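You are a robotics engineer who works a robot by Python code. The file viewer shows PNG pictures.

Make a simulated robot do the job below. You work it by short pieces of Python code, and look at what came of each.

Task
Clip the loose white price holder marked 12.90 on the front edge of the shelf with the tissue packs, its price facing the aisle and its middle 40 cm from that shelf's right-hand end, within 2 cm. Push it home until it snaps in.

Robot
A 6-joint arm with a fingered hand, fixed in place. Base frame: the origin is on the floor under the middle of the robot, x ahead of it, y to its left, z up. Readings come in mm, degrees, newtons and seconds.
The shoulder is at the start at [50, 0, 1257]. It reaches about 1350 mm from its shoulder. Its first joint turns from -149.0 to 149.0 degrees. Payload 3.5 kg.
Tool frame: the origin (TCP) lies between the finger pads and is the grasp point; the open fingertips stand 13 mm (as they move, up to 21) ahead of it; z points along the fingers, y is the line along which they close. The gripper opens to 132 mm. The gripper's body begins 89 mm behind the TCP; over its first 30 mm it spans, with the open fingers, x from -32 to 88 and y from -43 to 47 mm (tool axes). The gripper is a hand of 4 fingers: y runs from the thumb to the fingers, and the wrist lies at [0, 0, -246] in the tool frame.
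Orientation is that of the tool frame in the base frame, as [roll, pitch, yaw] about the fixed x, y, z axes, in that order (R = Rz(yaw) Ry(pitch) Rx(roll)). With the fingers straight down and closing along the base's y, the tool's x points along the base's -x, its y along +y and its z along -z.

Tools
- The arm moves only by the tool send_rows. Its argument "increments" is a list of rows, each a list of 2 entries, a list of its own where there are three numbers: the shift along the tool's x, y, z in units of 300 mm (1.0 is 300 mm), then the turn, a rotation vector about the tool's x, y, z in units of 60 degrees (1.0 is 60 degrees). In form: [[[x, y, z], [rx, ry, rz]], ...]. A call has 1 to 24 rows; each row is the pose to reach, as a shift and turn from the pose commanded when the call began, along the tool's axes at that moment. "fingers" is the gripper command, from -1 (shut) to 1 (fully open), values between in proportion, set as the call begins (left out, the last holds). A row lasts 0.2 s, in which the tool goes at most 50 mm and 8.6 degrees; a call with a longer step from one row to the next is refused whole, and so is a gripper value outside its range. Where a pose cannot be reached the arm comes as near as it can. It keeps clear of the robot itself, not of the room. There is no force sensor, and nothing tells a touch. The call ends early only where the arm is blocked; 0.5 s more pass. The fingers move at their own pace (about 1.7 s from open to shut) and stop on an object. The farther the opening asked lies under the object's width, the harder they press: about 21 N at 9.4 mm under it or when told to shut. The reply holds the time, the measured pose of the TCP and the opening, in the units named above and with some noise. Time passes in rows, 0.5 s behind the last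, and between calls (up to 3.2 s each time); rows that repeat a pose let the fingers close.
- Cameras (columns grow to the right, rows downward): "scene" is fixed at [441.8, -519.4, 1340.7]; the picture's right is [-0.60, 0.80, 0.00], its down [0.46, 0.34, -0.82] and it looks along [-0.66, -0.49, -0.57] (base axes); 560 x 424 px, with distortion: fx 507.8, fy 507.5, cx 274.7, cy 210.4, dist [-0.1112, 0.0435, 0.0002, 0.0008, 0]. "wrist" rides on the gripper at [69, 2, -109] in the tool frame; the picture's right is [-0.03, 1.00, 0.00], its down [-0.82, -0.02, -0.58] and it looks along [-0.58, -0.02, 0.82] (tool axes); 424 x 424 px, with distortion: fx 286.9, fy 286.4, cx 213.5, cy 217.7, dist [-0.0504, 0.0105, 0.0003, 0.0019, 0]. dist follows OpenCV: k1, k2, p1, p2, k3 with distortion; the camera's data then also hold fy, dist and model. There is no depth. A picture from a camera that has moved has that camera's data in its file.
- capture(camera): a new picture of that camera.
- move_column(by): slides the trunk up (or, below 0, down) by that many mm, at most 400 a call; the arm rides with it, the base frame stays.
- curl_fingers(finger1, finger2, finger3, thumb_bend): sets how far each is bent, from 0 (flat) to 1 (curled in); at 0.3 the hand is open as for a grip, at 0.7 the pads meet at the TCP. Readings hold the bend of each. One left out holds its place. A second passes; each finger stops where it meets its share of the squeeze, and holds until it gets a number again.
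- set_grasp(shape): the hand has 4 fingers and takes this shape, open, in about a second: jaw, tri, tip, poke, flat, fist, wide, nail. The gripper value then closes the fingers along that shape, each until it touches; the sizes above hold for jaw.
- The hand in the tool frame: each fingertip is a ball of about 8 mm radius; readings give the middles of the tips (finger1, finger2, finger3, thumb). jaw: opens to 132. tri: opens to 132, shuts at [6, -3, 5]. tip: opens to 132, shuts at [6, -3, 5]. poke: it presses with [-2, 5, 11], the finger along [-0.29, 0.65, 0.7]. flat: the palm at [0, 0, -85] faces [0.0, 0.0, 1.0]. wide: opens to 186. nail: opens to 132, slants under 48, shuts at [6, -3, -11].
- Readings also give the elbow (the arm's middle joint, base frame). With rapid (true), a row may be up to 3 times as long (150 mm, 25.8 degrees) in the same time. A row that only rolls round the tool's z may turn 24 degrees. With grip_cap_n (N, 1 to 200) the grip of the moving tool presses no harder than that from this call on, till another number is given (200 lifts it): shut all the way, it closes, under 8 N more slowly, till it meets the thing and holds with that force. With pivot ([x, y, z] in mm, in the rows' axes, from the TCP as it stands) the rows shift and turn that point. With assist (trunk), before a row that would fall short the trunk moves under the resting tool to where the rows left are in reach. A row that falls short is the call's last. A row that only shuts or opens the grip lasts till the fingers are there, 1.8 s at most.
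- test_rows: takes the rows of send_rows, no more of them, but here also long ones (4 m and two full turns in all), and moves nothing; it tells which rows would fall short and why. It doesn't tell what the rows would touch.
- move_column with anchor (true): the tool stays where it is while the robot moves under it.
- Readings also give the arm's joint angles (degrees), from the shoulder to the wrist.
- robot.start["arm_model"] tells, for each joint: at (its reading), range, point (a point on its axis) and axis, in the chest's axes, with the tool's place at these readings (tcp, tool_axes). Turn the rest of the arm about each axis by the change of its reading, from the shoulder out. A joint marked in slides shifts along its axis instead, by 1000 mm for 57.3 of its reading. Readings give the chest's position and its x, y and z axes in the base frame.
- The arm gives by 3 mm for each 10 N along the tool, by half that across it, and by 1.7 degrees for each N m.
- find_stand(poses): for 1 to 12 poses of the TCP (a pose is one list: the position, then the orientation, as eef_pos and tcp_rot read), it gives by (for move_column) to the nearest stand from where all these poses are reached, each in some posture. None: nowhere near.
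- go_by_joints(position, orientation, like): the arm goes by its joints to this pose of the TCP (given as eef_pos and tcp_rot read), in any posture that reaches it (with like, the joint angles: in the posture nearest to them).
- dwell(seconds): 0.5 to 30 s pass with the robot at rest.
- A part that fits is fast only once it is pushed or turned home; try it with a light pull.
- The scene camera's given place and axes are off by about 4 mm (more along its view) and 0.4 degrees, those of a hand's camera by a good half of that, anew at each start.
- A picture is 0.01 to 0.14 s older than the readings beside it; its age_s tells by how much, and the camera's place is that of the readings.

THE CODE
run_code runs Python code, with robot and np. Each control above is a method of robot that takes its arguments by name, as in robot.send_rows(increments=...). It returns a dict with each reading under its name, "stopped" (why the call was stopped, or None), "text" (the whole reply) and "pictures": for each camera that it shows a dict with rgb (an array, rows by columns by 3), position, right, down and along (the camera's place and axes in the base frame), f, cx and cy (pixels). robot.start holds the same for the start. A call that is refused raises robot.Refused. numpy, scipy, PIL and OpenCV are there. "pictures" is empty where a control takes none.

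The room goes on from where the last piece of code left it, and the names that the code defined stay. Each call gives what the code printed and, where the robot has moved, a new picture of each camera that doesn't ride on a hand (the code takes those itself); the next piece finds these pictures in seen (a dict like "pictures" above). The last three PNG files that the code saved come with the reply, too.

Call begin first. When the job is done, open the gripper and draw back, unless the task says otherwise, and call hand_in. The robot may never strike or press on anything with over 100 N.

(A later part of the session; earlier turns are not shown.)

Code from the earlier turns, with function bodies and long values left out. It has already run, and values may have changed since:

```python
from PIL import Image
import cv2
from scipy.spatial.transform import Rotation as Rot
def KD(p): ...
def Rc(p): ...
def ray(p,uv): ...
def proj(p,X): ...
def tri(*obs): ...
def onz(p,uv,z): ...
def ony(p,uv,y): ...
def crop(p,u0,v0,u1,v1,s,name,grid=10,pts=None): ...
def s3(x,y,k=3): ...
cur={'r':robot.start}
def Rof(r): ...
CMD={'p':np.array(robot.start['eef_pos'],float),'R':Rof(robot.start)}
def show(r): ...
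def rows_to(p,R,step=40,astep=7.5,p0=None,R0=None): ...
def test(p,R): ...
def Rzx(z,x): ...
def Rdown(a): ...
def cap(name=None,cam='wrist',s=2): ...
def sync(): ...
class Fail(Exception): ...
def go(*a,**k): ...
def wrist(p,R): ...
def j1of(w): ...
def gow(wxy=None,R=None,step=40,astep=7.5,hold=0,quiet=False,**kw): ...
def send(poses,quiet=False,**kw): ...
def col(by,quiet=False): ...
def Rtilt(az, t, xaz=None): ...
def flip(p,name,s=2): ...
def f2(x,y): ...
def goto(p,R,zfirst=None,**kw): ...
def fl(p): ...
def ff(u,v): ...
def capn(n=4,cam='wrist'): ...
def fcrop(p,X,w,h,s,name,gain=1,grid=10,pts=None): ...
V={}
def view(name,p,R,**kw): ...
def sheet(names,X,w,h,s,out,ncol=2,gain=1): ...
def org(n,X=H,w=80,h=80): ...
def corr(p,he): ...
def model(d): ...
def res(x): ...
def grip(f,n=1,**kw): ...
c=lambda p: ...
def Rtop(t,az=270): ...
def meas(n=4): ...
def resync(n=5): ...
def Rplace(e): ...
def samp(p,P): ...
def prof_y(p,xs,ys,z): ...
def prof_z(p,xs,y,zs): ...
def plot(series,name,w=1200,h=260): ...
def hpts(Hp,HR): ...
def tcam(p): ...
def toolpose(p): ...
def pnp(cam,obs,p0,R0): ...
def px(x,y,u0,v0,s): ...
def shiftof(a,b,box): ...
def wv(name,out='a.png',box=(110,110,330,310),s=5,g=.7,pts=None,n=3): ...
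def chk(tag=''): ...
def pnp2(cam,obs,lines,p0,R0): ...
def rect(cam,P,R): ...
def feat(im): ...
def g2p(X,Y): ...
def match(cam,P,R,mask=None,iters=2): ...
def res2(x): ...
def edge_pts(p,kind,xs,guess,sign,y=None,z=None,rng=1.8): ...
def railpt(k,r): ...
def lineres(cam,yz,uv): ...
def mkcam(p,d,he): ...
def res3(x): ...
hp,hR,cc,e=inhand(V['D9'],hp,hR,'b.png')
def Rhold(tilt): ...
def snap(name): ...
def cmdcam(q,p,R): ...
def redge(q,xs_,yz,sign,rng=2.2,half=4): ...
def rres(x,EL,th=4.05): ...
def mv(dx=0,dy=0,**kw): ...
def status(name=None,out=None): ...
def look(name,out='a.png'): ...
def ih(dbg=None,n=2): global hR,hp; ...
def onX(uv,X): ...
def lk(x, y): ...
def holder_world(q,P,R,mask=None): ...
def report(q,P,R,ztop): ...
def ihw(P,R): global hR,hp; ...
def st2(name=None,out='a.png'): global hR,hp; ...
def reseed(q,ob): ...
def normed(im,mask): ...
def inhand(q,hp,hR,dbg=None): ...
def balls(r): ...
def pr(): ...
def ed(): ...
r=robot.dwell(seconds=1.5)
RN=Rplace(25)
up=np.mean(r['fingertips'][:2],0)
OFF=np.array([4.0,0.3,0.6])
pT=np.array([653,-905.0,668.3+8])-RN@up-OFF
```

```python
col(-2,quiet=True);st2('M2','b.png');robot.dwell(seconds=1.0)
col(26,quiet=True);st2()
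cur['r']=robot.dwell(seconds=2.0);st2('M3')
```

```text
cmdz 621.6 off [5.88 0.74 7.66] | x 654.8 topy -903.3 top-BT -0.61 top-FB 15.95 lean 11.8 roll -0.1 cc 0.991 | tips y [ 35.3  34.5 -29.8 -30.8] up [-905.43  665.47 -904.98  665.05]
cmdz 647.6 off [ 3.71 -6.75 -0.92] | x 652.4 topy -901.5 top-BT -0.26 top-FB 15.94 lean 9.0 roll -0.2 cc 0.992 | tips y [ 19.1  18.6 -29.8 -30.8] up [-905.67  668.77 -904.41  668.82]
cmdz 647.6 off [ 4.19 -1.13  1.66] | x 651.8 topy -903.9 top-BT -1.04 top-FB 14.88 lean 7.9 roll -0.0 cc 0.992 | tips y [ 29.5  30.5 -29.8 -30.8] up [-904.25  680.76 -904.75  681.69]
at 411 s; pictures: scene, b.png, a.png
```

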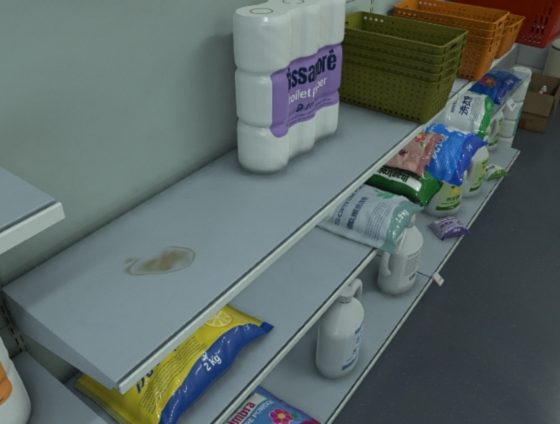

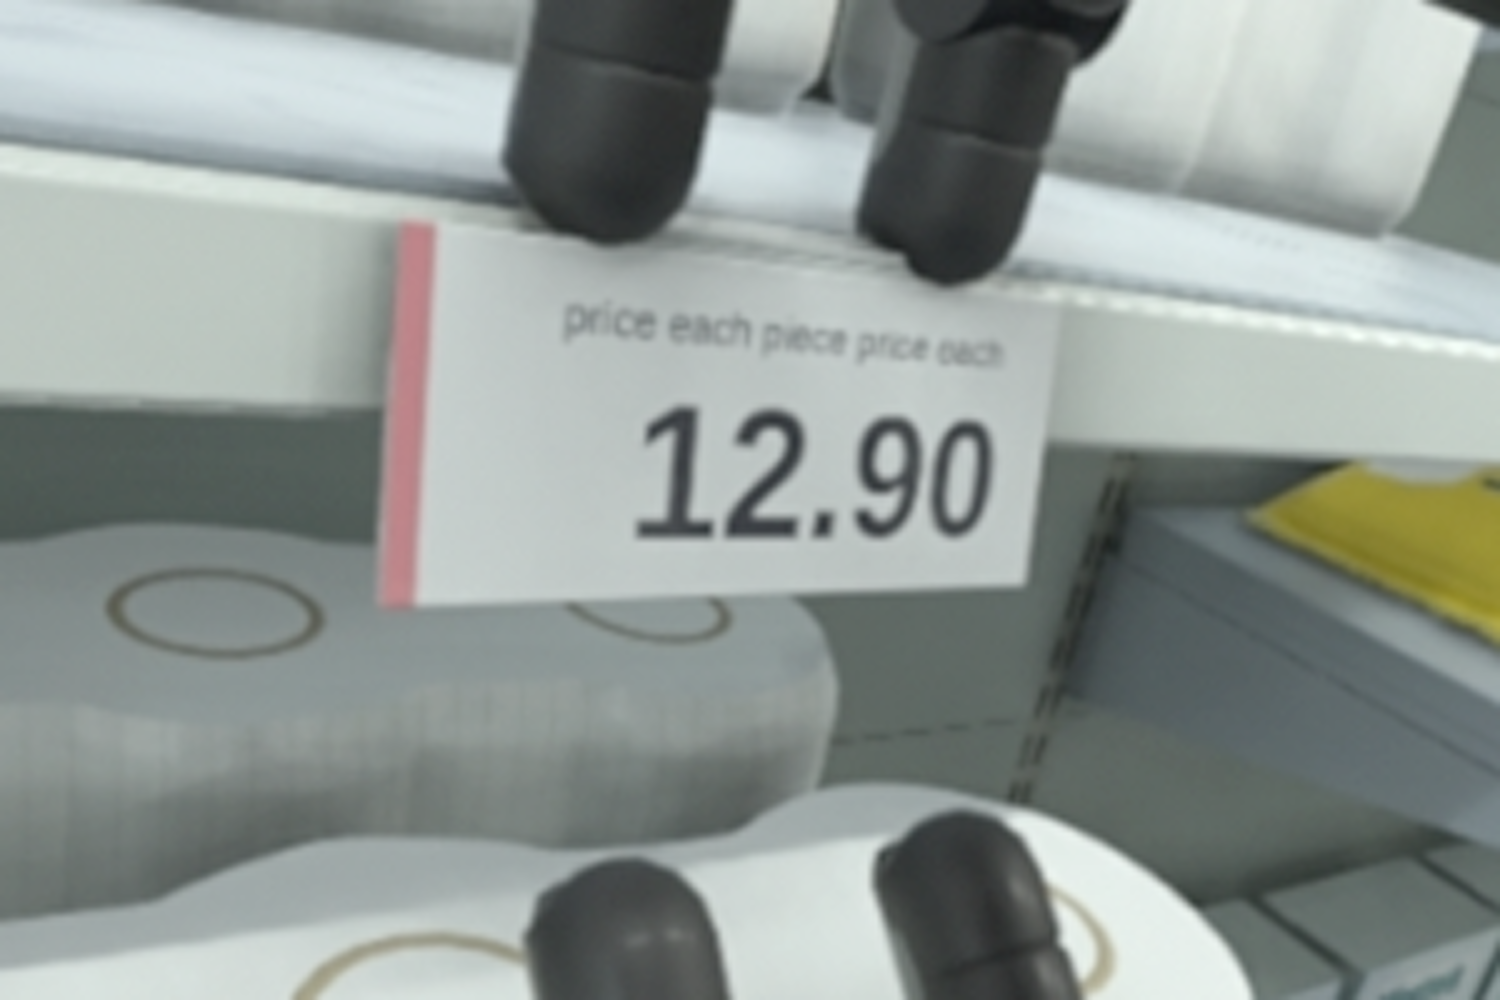

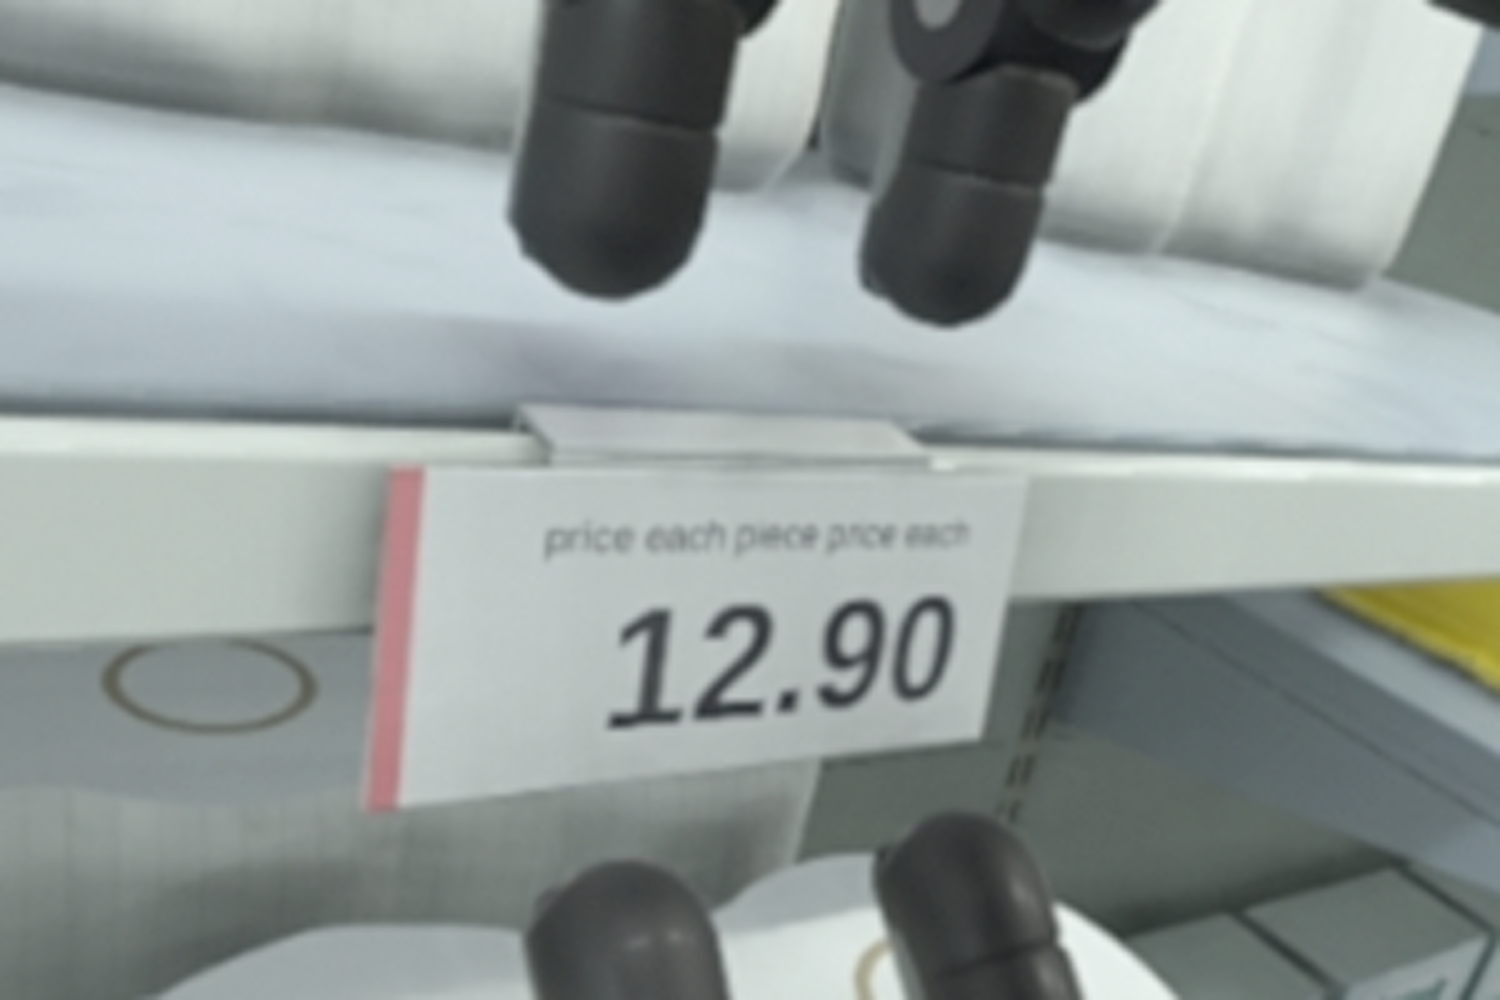

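```python
st2();e=ed()
d=RN@(e-np.array([0.0,-22.0,-4.7]));print('hand shift',d)
col(d[2],quiet=True);mv(0,d[1],step=2,hold=1);st2();e=ed()
d=RN@(e-np.array([0.0,-22.0,-4.7]));print('rest',d)
if abs(d[1])>.8 or abs(d[0])>.8: mv(d[0],d[1],hold=1);st2();e=ed()
```

```text
cmdz 647.6 off [ 4.19 -1.13  1.66] | x 651.8 topy -904.0 top-BT -1.06 top-FB 14.85 lean 8.0 roll 0.0 cc 0.992 | tips y [ 29.5  30.5 -29.8 -30.8] up [-904.25  680.76 -904.75  681.69]
      edge [ -1.35 -20.13   7.45] gap 47.9
hand shift [ -1.35 -11.8   -3.44]
cmdz 644.2 off [ 4.99 -0.37  1.43] | x 653.2 topy -904.1 top-BT -1.10 top-FB 14.68 lean 7.8 roll -0.2 cc 0.992 | tips y [ 29.5  30.5 -29.8 -30.8] up [-915.34  677.1  -915.87  677.99]
      edge [ -0.73 -21.38  -3.93] gap 47.9
rest [-0.73 -0.96  0.23]
cmdz 644.2 off [ 4.42 -0.61  1.09] | x 652.6 topy -903.7 top-BT -0.95 top-FB 14.91 lean 7.9 roll -0.1 cc 0.991 | tips y [ 29.5  30.5 -29.8 -30.8] up [-916.51  676.75 -917.08  677.67]
      edge [ -0.05 -22.13  -5.35] gap 47.9
at 414 s; pictures: scene, a.png
```

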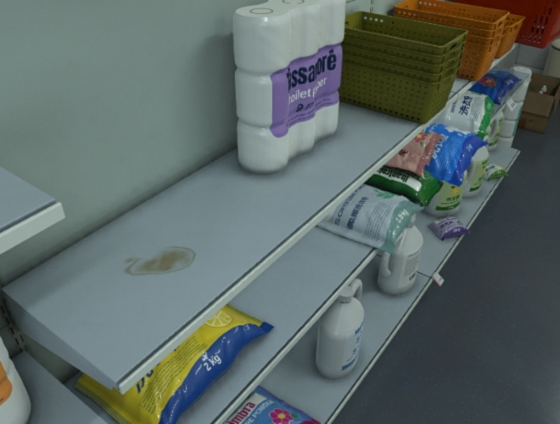

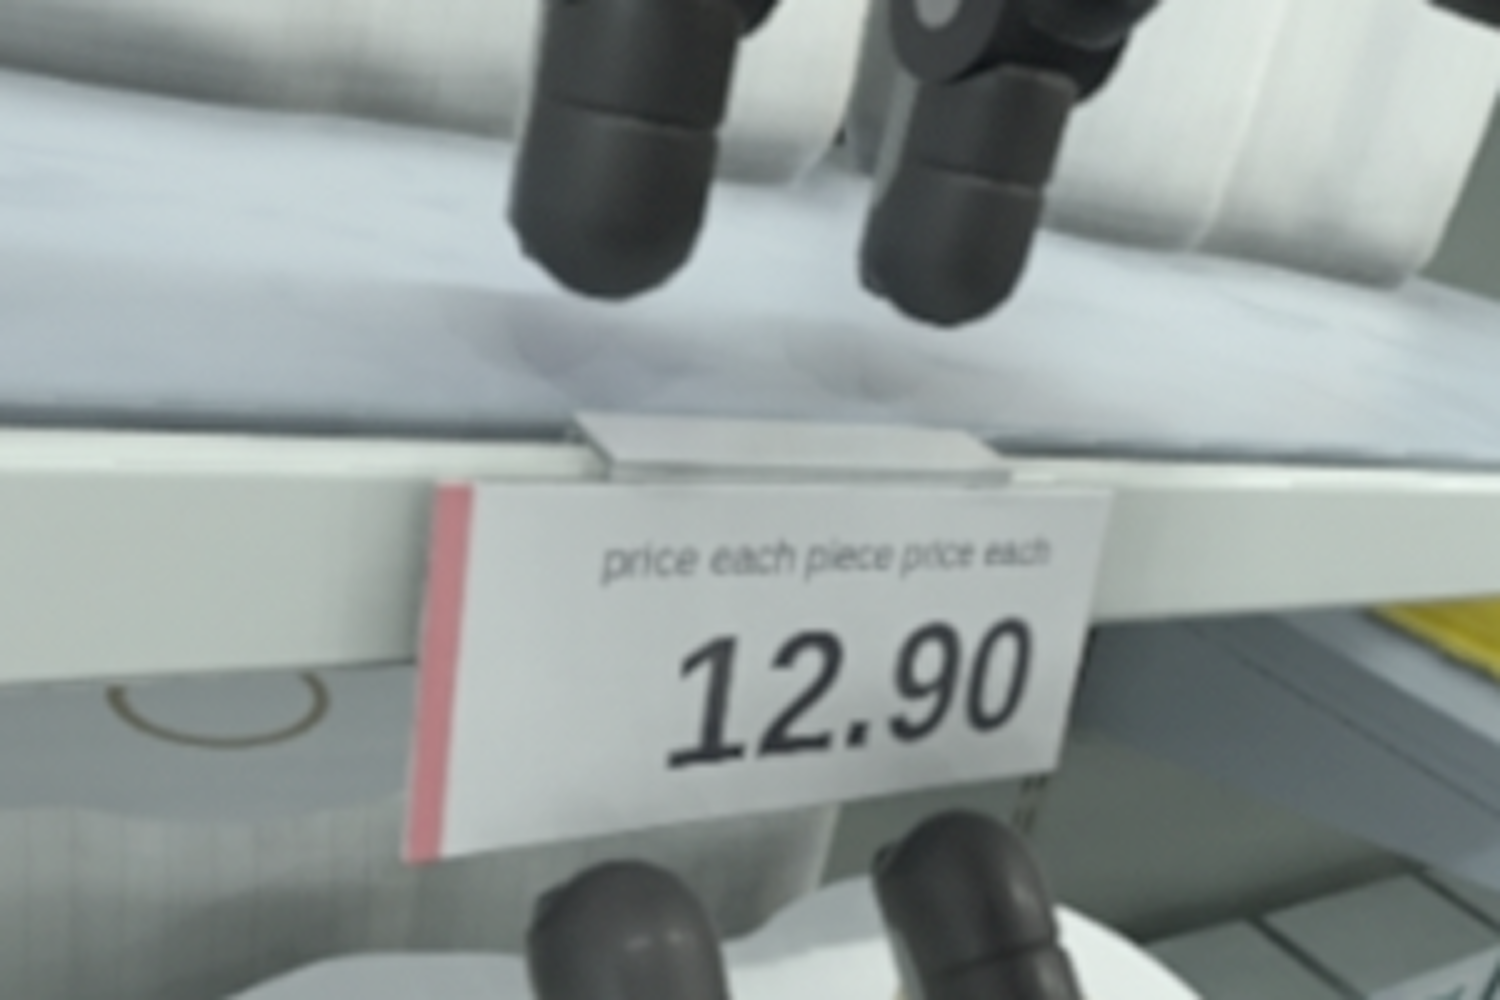

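```python
r=grip(-0.47,n=3,grip_cap_n=5);cur['r']=robot.dwell(seconds=1);st2();ed();print(cur['r']['fingertips'])
mv(0,1.8,hold=1);st2('N0');ed()
```

```text
cmdz 644.2 off [ 4.41 -0.6   0.99] | x 652.6 topy -903.3 top-BT 2.02 top-FB 17.89 lean 4.2 roll 0.5 cc 0.990 | tips y [ 25.2  25.  -25.8 -26.5] up [-915.15  672.54 -916.58  671.74]
      edge [ -0.17 -18.91  -5.13] gap 34.3
[[18.3, 25.2, -10.8], [-18.4, 25.0, -9.2], [-18.4, -25.8, -11.6], [18.3, -26.5, -10.1]]
cmdz 644.2 off [ 4.7  -0.73  3.72] | x 652.3 topy -903.7 top-BT 1.52 top-FB 18.38 lean 5.7 roll -0.1 cc 0.989 | tips y [ 25.2  25.  -25.8 -26.5] up [-913.43  675.28 -914.81  674.47]
      edge [ -0.57 -19.54  -3.47] gap 34.2
at 418 s; pictures: scene, a.png
```

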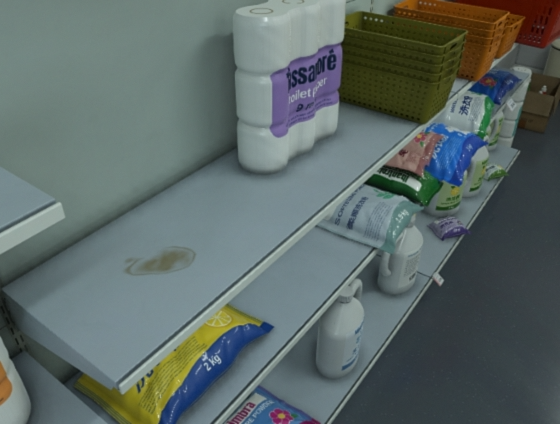

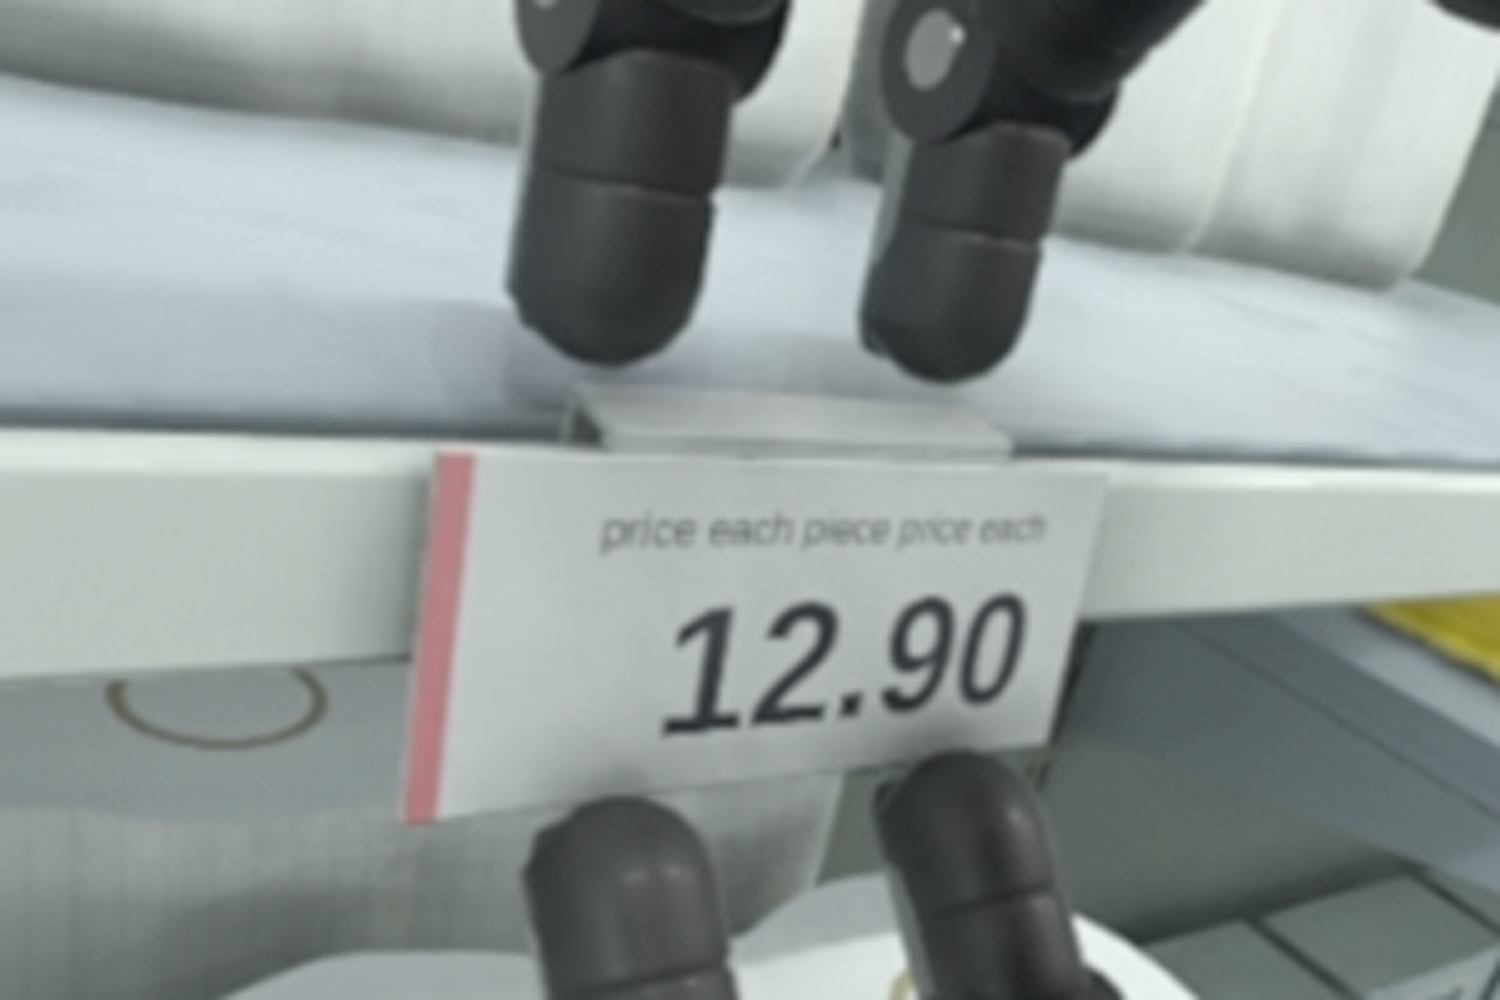

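```python
col(-1.5,quiet=True);st2();ed()
mv(0,2.2,hold=1);st2('N1','b.png');ed()
r=grip(-1,n=8,grip_cap_n=5);st2('N2');ed();print(r['fingertips'])
```

```text
cmdz 642.7 off [3.78 0.11 1.89] | x 651.4 topy -902.9 top-BT 0.98 top-FB 16.95 lean 6.5 roll -0.1 cc 0.990 | tips y [ 25.2  25.  -25.8 -26.5] up [-912.75  671.96 -914.14  671.12]
      edge [ -0.58 -19.29  -3.95] gap 34.2
cmdz 642.7 off [ 4.7  -0.65  2.89] | x 652.1 topy -903.4 top-BT -0.85 top-FB 15.09 lean 8.0 roll -0.0 cc 0.988 | tips y [ 25.2  25.  -25.8 -26.5] up [-911.28  672.93 -912.7   672.13]
      edge [ -0.8  -20.16  -2.17] gap 34.2
cmdz 642.7 off [ 4.72 -0.56  2.92] | x 652.1 topy -903.7 top-BT -0.60 top-FB 15.34 lean 6.8 roll 0.0 cc 0.987 | tips y [ 20.3  21.  -21.1 -23.3] up [-909.42  668.41 -908.01  669.89]
      edge [ -0.86 -19.53  -1.42] gap 27.7
[[17.9, 20.3, -10.5], [-17.7, 21.0, -12.4], [-18.1, -21.1, -10.6], [17.8, -23.3, -10.9]]
at 421 s; pictures: scene, b.png, a.png
```

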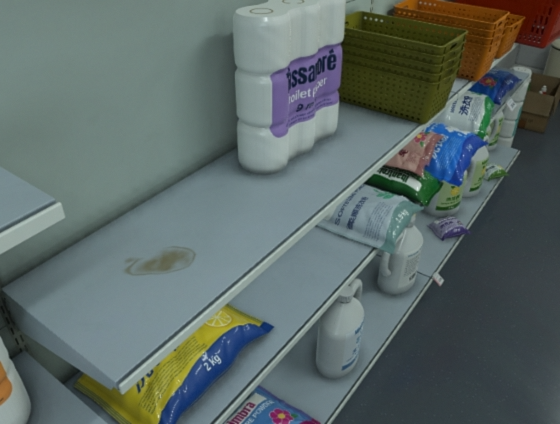

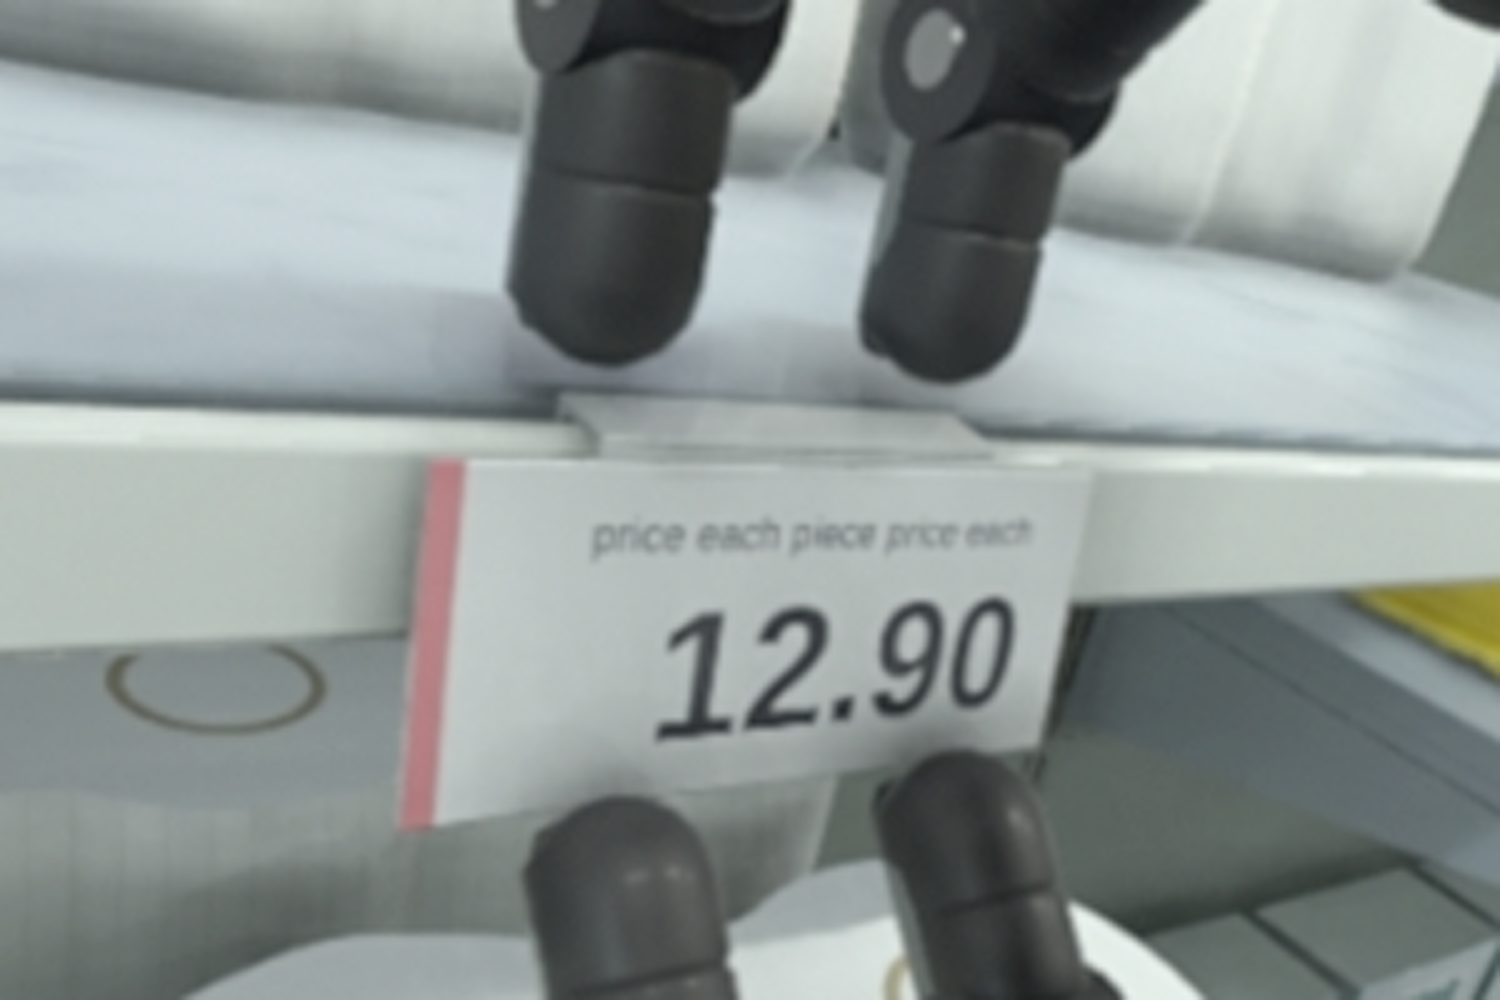

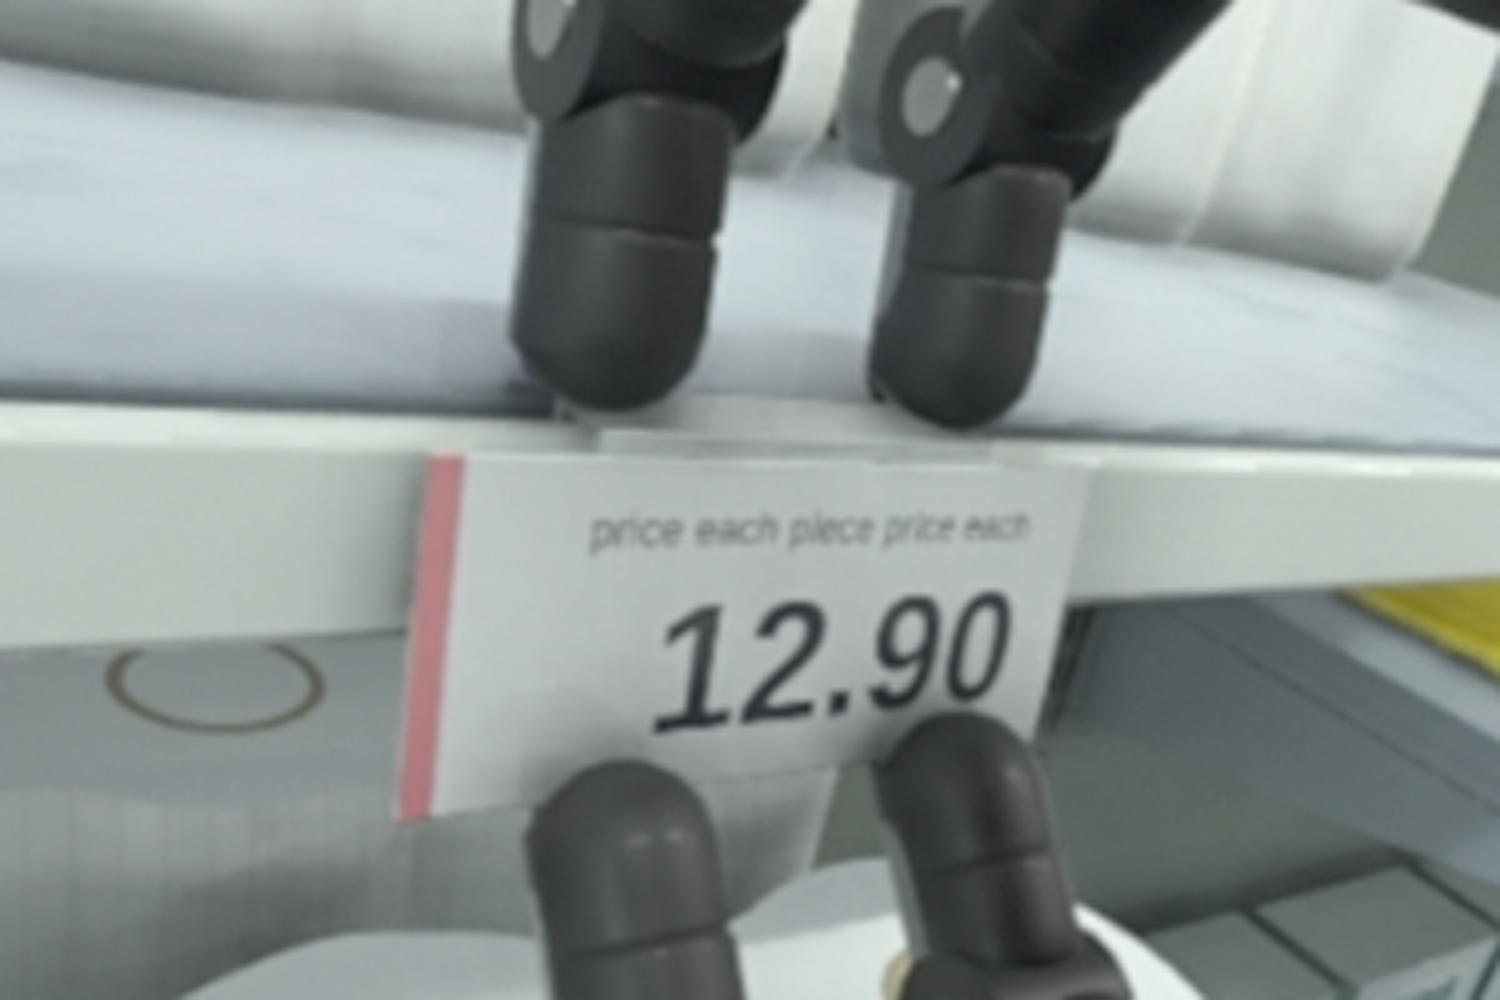

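```python
def ed():
    e=hp+hR@[0,-15,-.6];f=hp+hR@[0,17.8,0];print('      edge',e,'F',f,'tilt %.1f'%np.degrees(np.arcsin(hR[2,1])),'gap',cur['r']['finger_gap']);return e
col(1.5,quiet=True);st2();ed()
mv(0,1.5,hold=1);st2();ed()
col(2,quiet=True);st2('N3');ed();print(cur['r']['fingertips'])
```

```text
cmdz 644.2 off [ 4.69 -0.53  1.61] | x 652.1 topy -903.6 top-BT -0.60 top-FB 15.45 lean 6.7 roll -0.0 cc 0.987 | tips y [ 20.3  21.  -21.8 -23.3] up [-909.35  668.61 -907.92  670.08]
      edge [ -0.84 -19.53  -1.43] F [ -0.88  11.43 -12.29] tilt -18.3 gap 27.7
cmdz 644.2 off [ 5.02 -2.04  0.23] | x 652.5 topy -903.8 top-BT -0.37 top-FB 15.47 lean 7.2 roll 0.2 cc 0.987 | tips y [ 20.3  21.  -21.1 -22.1] up [-909.35  667.2  -907.92  668.72]
      edge [ -0.82 -19.64  -1.44] F [ -0.79  11.41 -12.05] tilt -17.8 gap 27.6
cmdz 646.2 off [ 4.87 -0.43  1.84] | x 652.3 topy -902.8 top-BT 1.46 top-FB 17.68 lean 8.1 roll 0.4 cc 0.987 | tips y [ 20.3  21.  -21.1 -22.1] up [-907.76  670.81 -906.35  672.34]
      edge [ -0.89 -19.42  -1.43] F [ -0.73  11.78 -11.58] tilt -17.0 gap 27.6
[[17.9, 20.3, -10.5], [-17.7, 21.0, -12.4], [-18.2, -21.1, -11.2], [18.4, -22.1, -10.2]]
at 423 s; pictures: scene, a.png
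```

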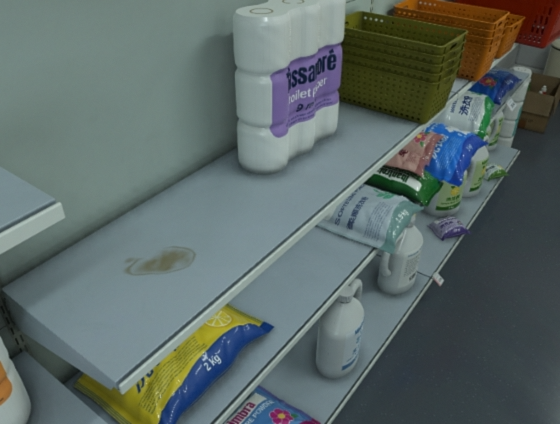

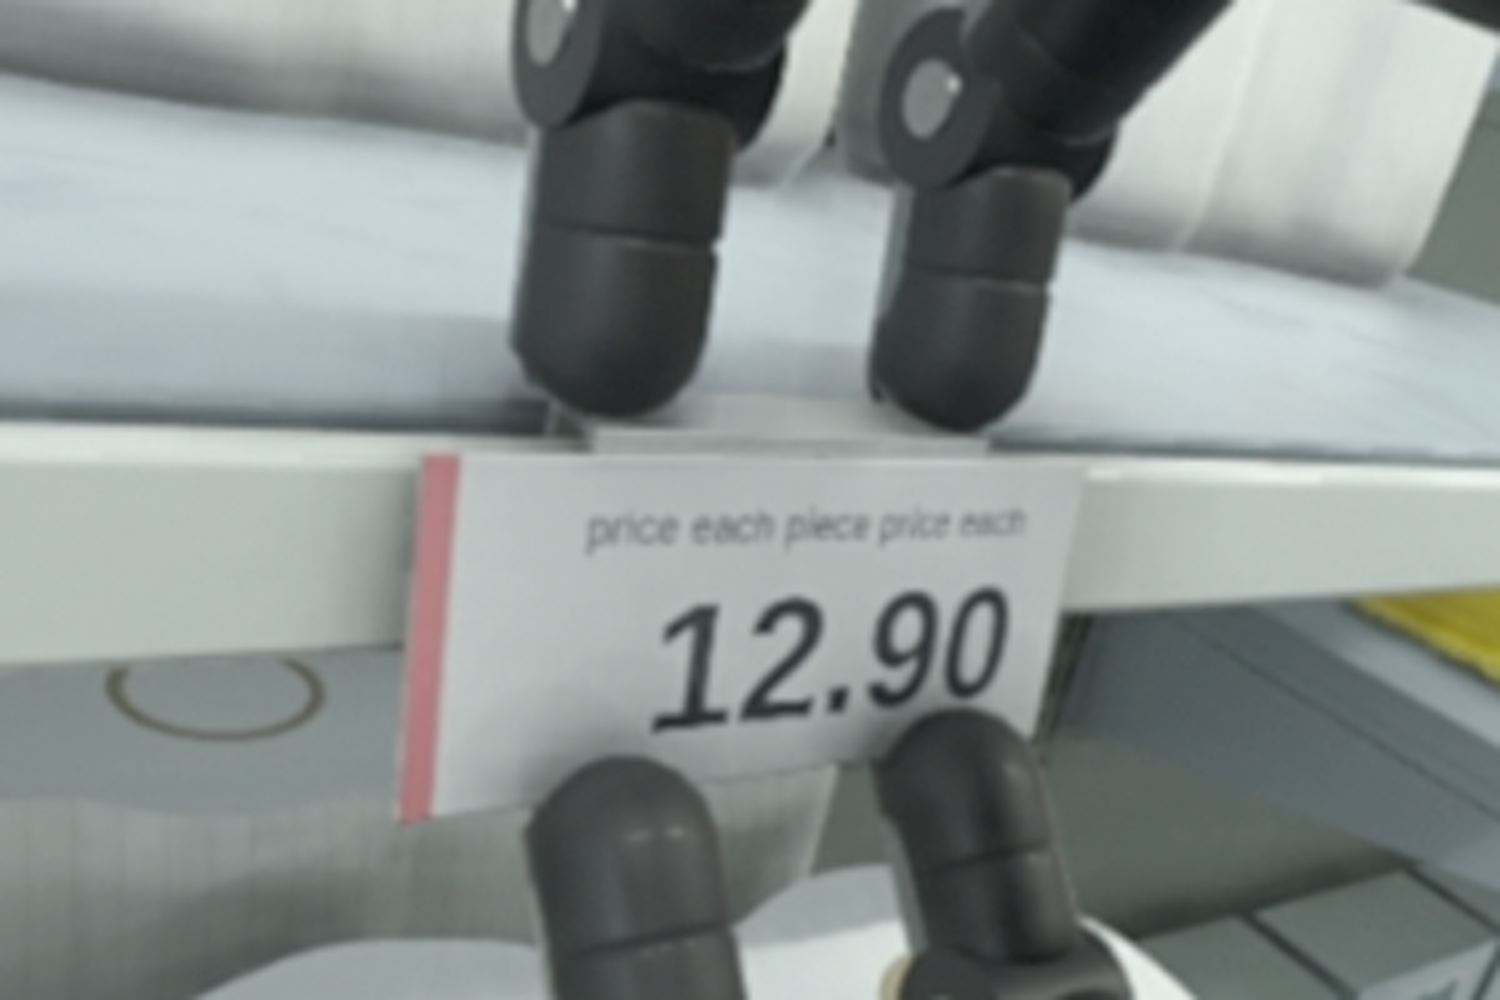

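```python
r=grip(-1,n=5,grip_cap_n=9);st2();ed()
mv(0,1.5,hold=1);st2();ed()
col(2,quiet=True);st2();ed()
cur['r']=robot.dwell(seconds=4);st2('N4');ed();print(cur['r']['fingertips'])
```

```text
cmdz 646.2 off [ 4.68 -0.44  1.65] | x 652.1 topy -902.7 top-BT 1.63 top-FB 17.70 lean 7.8 roll 0.4 cc 0.987 | tips y [ 20.1  19.7 -21.1 -22.1] up [-907.4   670.56 -905.99  670.88]
      edge [ -0.86 -19.68  -1.23] F [ -0.71  11.47 -11.51] tilt -17.2 gap 26.6
cmdz 646.2 off [ 4.33 -2.02  1.08] | x 651.7 topy -903.7 top-BT 0.32 top-FB 16.13 lean 9.0 roll 1.2 cc 0.987 | tips y [ 19.   19.6 -20.2 -18.2] up [-906.74  669.12 -906.72  669.87]
      edge [ -1.12 -20.52  -0.5 ] F [ -0.54  10.84 -10.14] tilt -16.0 gap 24.3
cmdz 648.2 off [ 4.64 -2.36  0.39] | x 652.1 topy -904.0 top-BT 1.15 top-FB 16.92 lean 8.8 roll 1.4 cc 0.985 | tips y [ 17.9  19.6 -20.8 -17.7] up [-907.25  669.15 -907.1   671.19]
      edge [ -1.13 -21.03  -0.24] F [ -0.41  10.28 -10.  ] tilt -16.3 gap 22.2
cmdz 648.2 off [ 4.73 -2.26  0.4 ] | x 652.2 topy -904.0 top-BT 1.08 top-FB 16.82 lean 9.0 roll 1.4 cc 0.985 | tips y [ 17.9  19.6 -20.8 -17.7] up [-907.15  669.17 -906.99  671.19]
      edge [ -1.11 -21.13  -0.1 ] F [-0.36 10.21 -9.77] tilt -16.1 gap 22.0
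[[17.2, 17.9, -10.4], [-18.0, 19.6, -11.4], [-17.6, -20.8, -10.4], [18.1, -17.7, -13.3]]
at 429 s; pictures: scene, a.png
```

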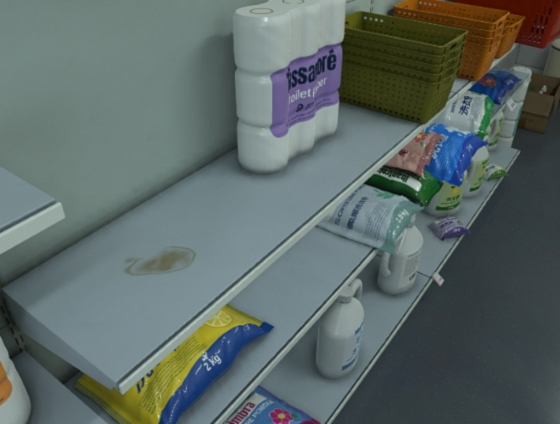

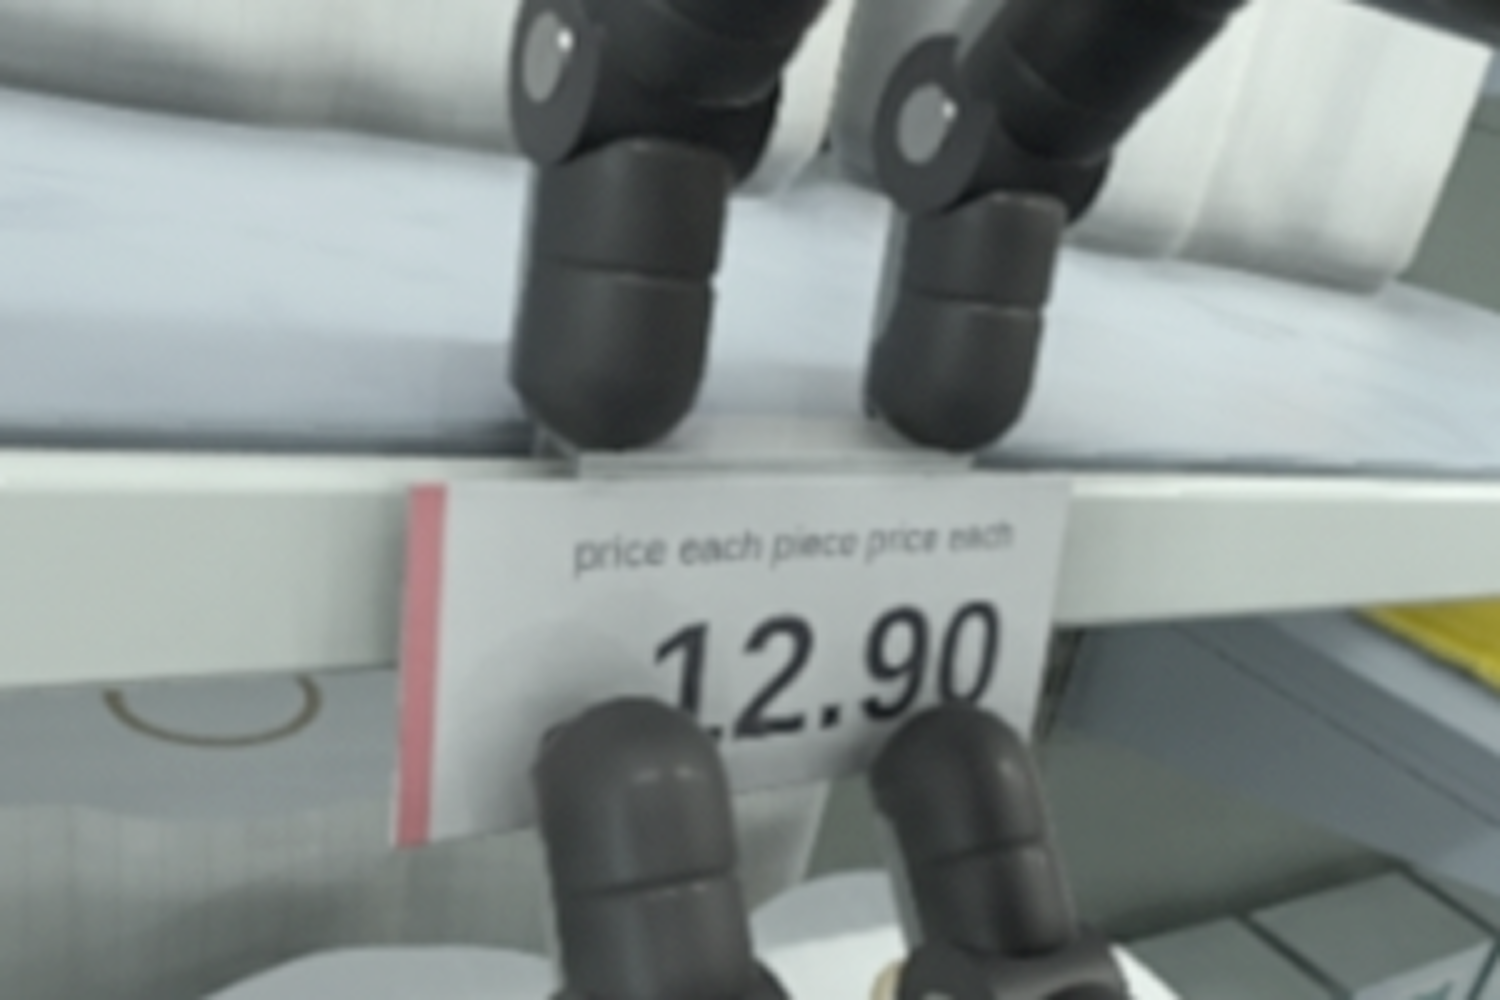

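```python
col(-1.5,quiet=True);mv(0,-1.5,hold=1)
r=grip(-0.3,n=4,grip_cap_n=200);cur['r']=robot.dwell(seconds=1.5);st2('N5');ed()
keep=cur['r']
for n,tips,h0_,t0 in (('D4',[[18.3,22.4,-11.9],[-17.6,22.4,-12.7],[-17.6,-22.5,-12.1],[18.3,-23.9,-12.2]],[.8,-5,-8],-21),('D5',[[18.7,21.8,-11.3],[-17.5,21.7,-11.2],[-18.1,-22.7,-12.1],[18.5,-22.8,-11.2]],[.8,-5,-8],-21),('D7',[[17.3,20.8,-10.2],[-18.4,22,-11.6],[-17.4,-23.2,-11.6],[18.5,-22.8,-11.2]],[.8,-5,-8],-20),('D9',[[18.7,18,-12.1],[-18.2,19.7,-11.8],[-17.6,-18.9,-10.7],[18.5,-20.1,-10.8]],[.8,-7.3,-6.7],-15)):
    cur['r']={'fingertips':tips};t=np.radians(t0)
    R0_=np.array([[-1,0,0],[0,np.cos(t),np.sin(t)],[0,np.sin(t),-np.cos(t)]])
    a,b,cc,e=inhand(V[n],np.array(h0_,float),R0_);print(n,round(cc,3),'edge',a+b@[0,-15,-.6],'F',a+b@[0,17.8,0],'tilt',np.degrees(np.arcsin(b[2,1])).round(1),'lower tips',tips[2:])
cur['r']=keep
ims=[]
for n in ('D7','D9','F1','N0','N2','N4'):
    q=V[n];im=np.clip((q['rgb']/255.)**.6*300,0,255).astype(np.uint8)[150:215,135:200]
    im=np.ascontiguousarray(np.rot90(cv2.resize(im,None,fx=8,fy=8,interpolation=cv2.INTER_CUBIC)));cv2.putText(im,n,(10,30),0,1,(255,0,0),2);ims.append(im)
Image.fromarray(np.vstack([np.hstack(ims[:3]),np.hstack(ims[3:])])).save('b.png')
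```

```text
cmdz 646.7 off [ 5.26 -1.31  2.25] | x 653.3 topy -904.2 top-BT -1.16 top-FB 14.59 lean 7.8 roll -0.0 cc 0.990 | tips y [ 31.   31.1 -31.7 -31.6] up [-913.75  681.17 -913.13  681.62]
      edge [ -0.18 -22.88   0.89] F [-0.27  8.27 -9.4 ] tilt -17.2 gap 47.2
D4 0.979 edge [  1.03 -19.19  -2.56] F [  1.12  11.18 -14.96] tilt -21.2 lower tips [[-17.6, -22.5, -12.1], [18.3, -23.9, -12.2]]
D5 0.978 edge [  0.93 -19.1   -1.84] F [  1.07  11.38 -13.95] tilt -20.6 lower tips [[-18.1, -22.7, -12.1], [18.5, -22.8, -11.2]]
D7 0.979 edge [  0.99 -18.78  -1.95] F [  1.24  12.01 -13.29] tilt -19.2 lower tips [[-17.4, -23.2, -11.6], [18.5, -22.8, -11.2]]
D9 0.988 edge [  0.63 -21.58  -2.11] F [  1.06   9.87 -11.46] tilt -15.5 lower tips [[-17.6, -18.9, -10.7], [18.5, -20.1, -10.8]]
at 433 s; pictures: scene, a.png, b.png
```

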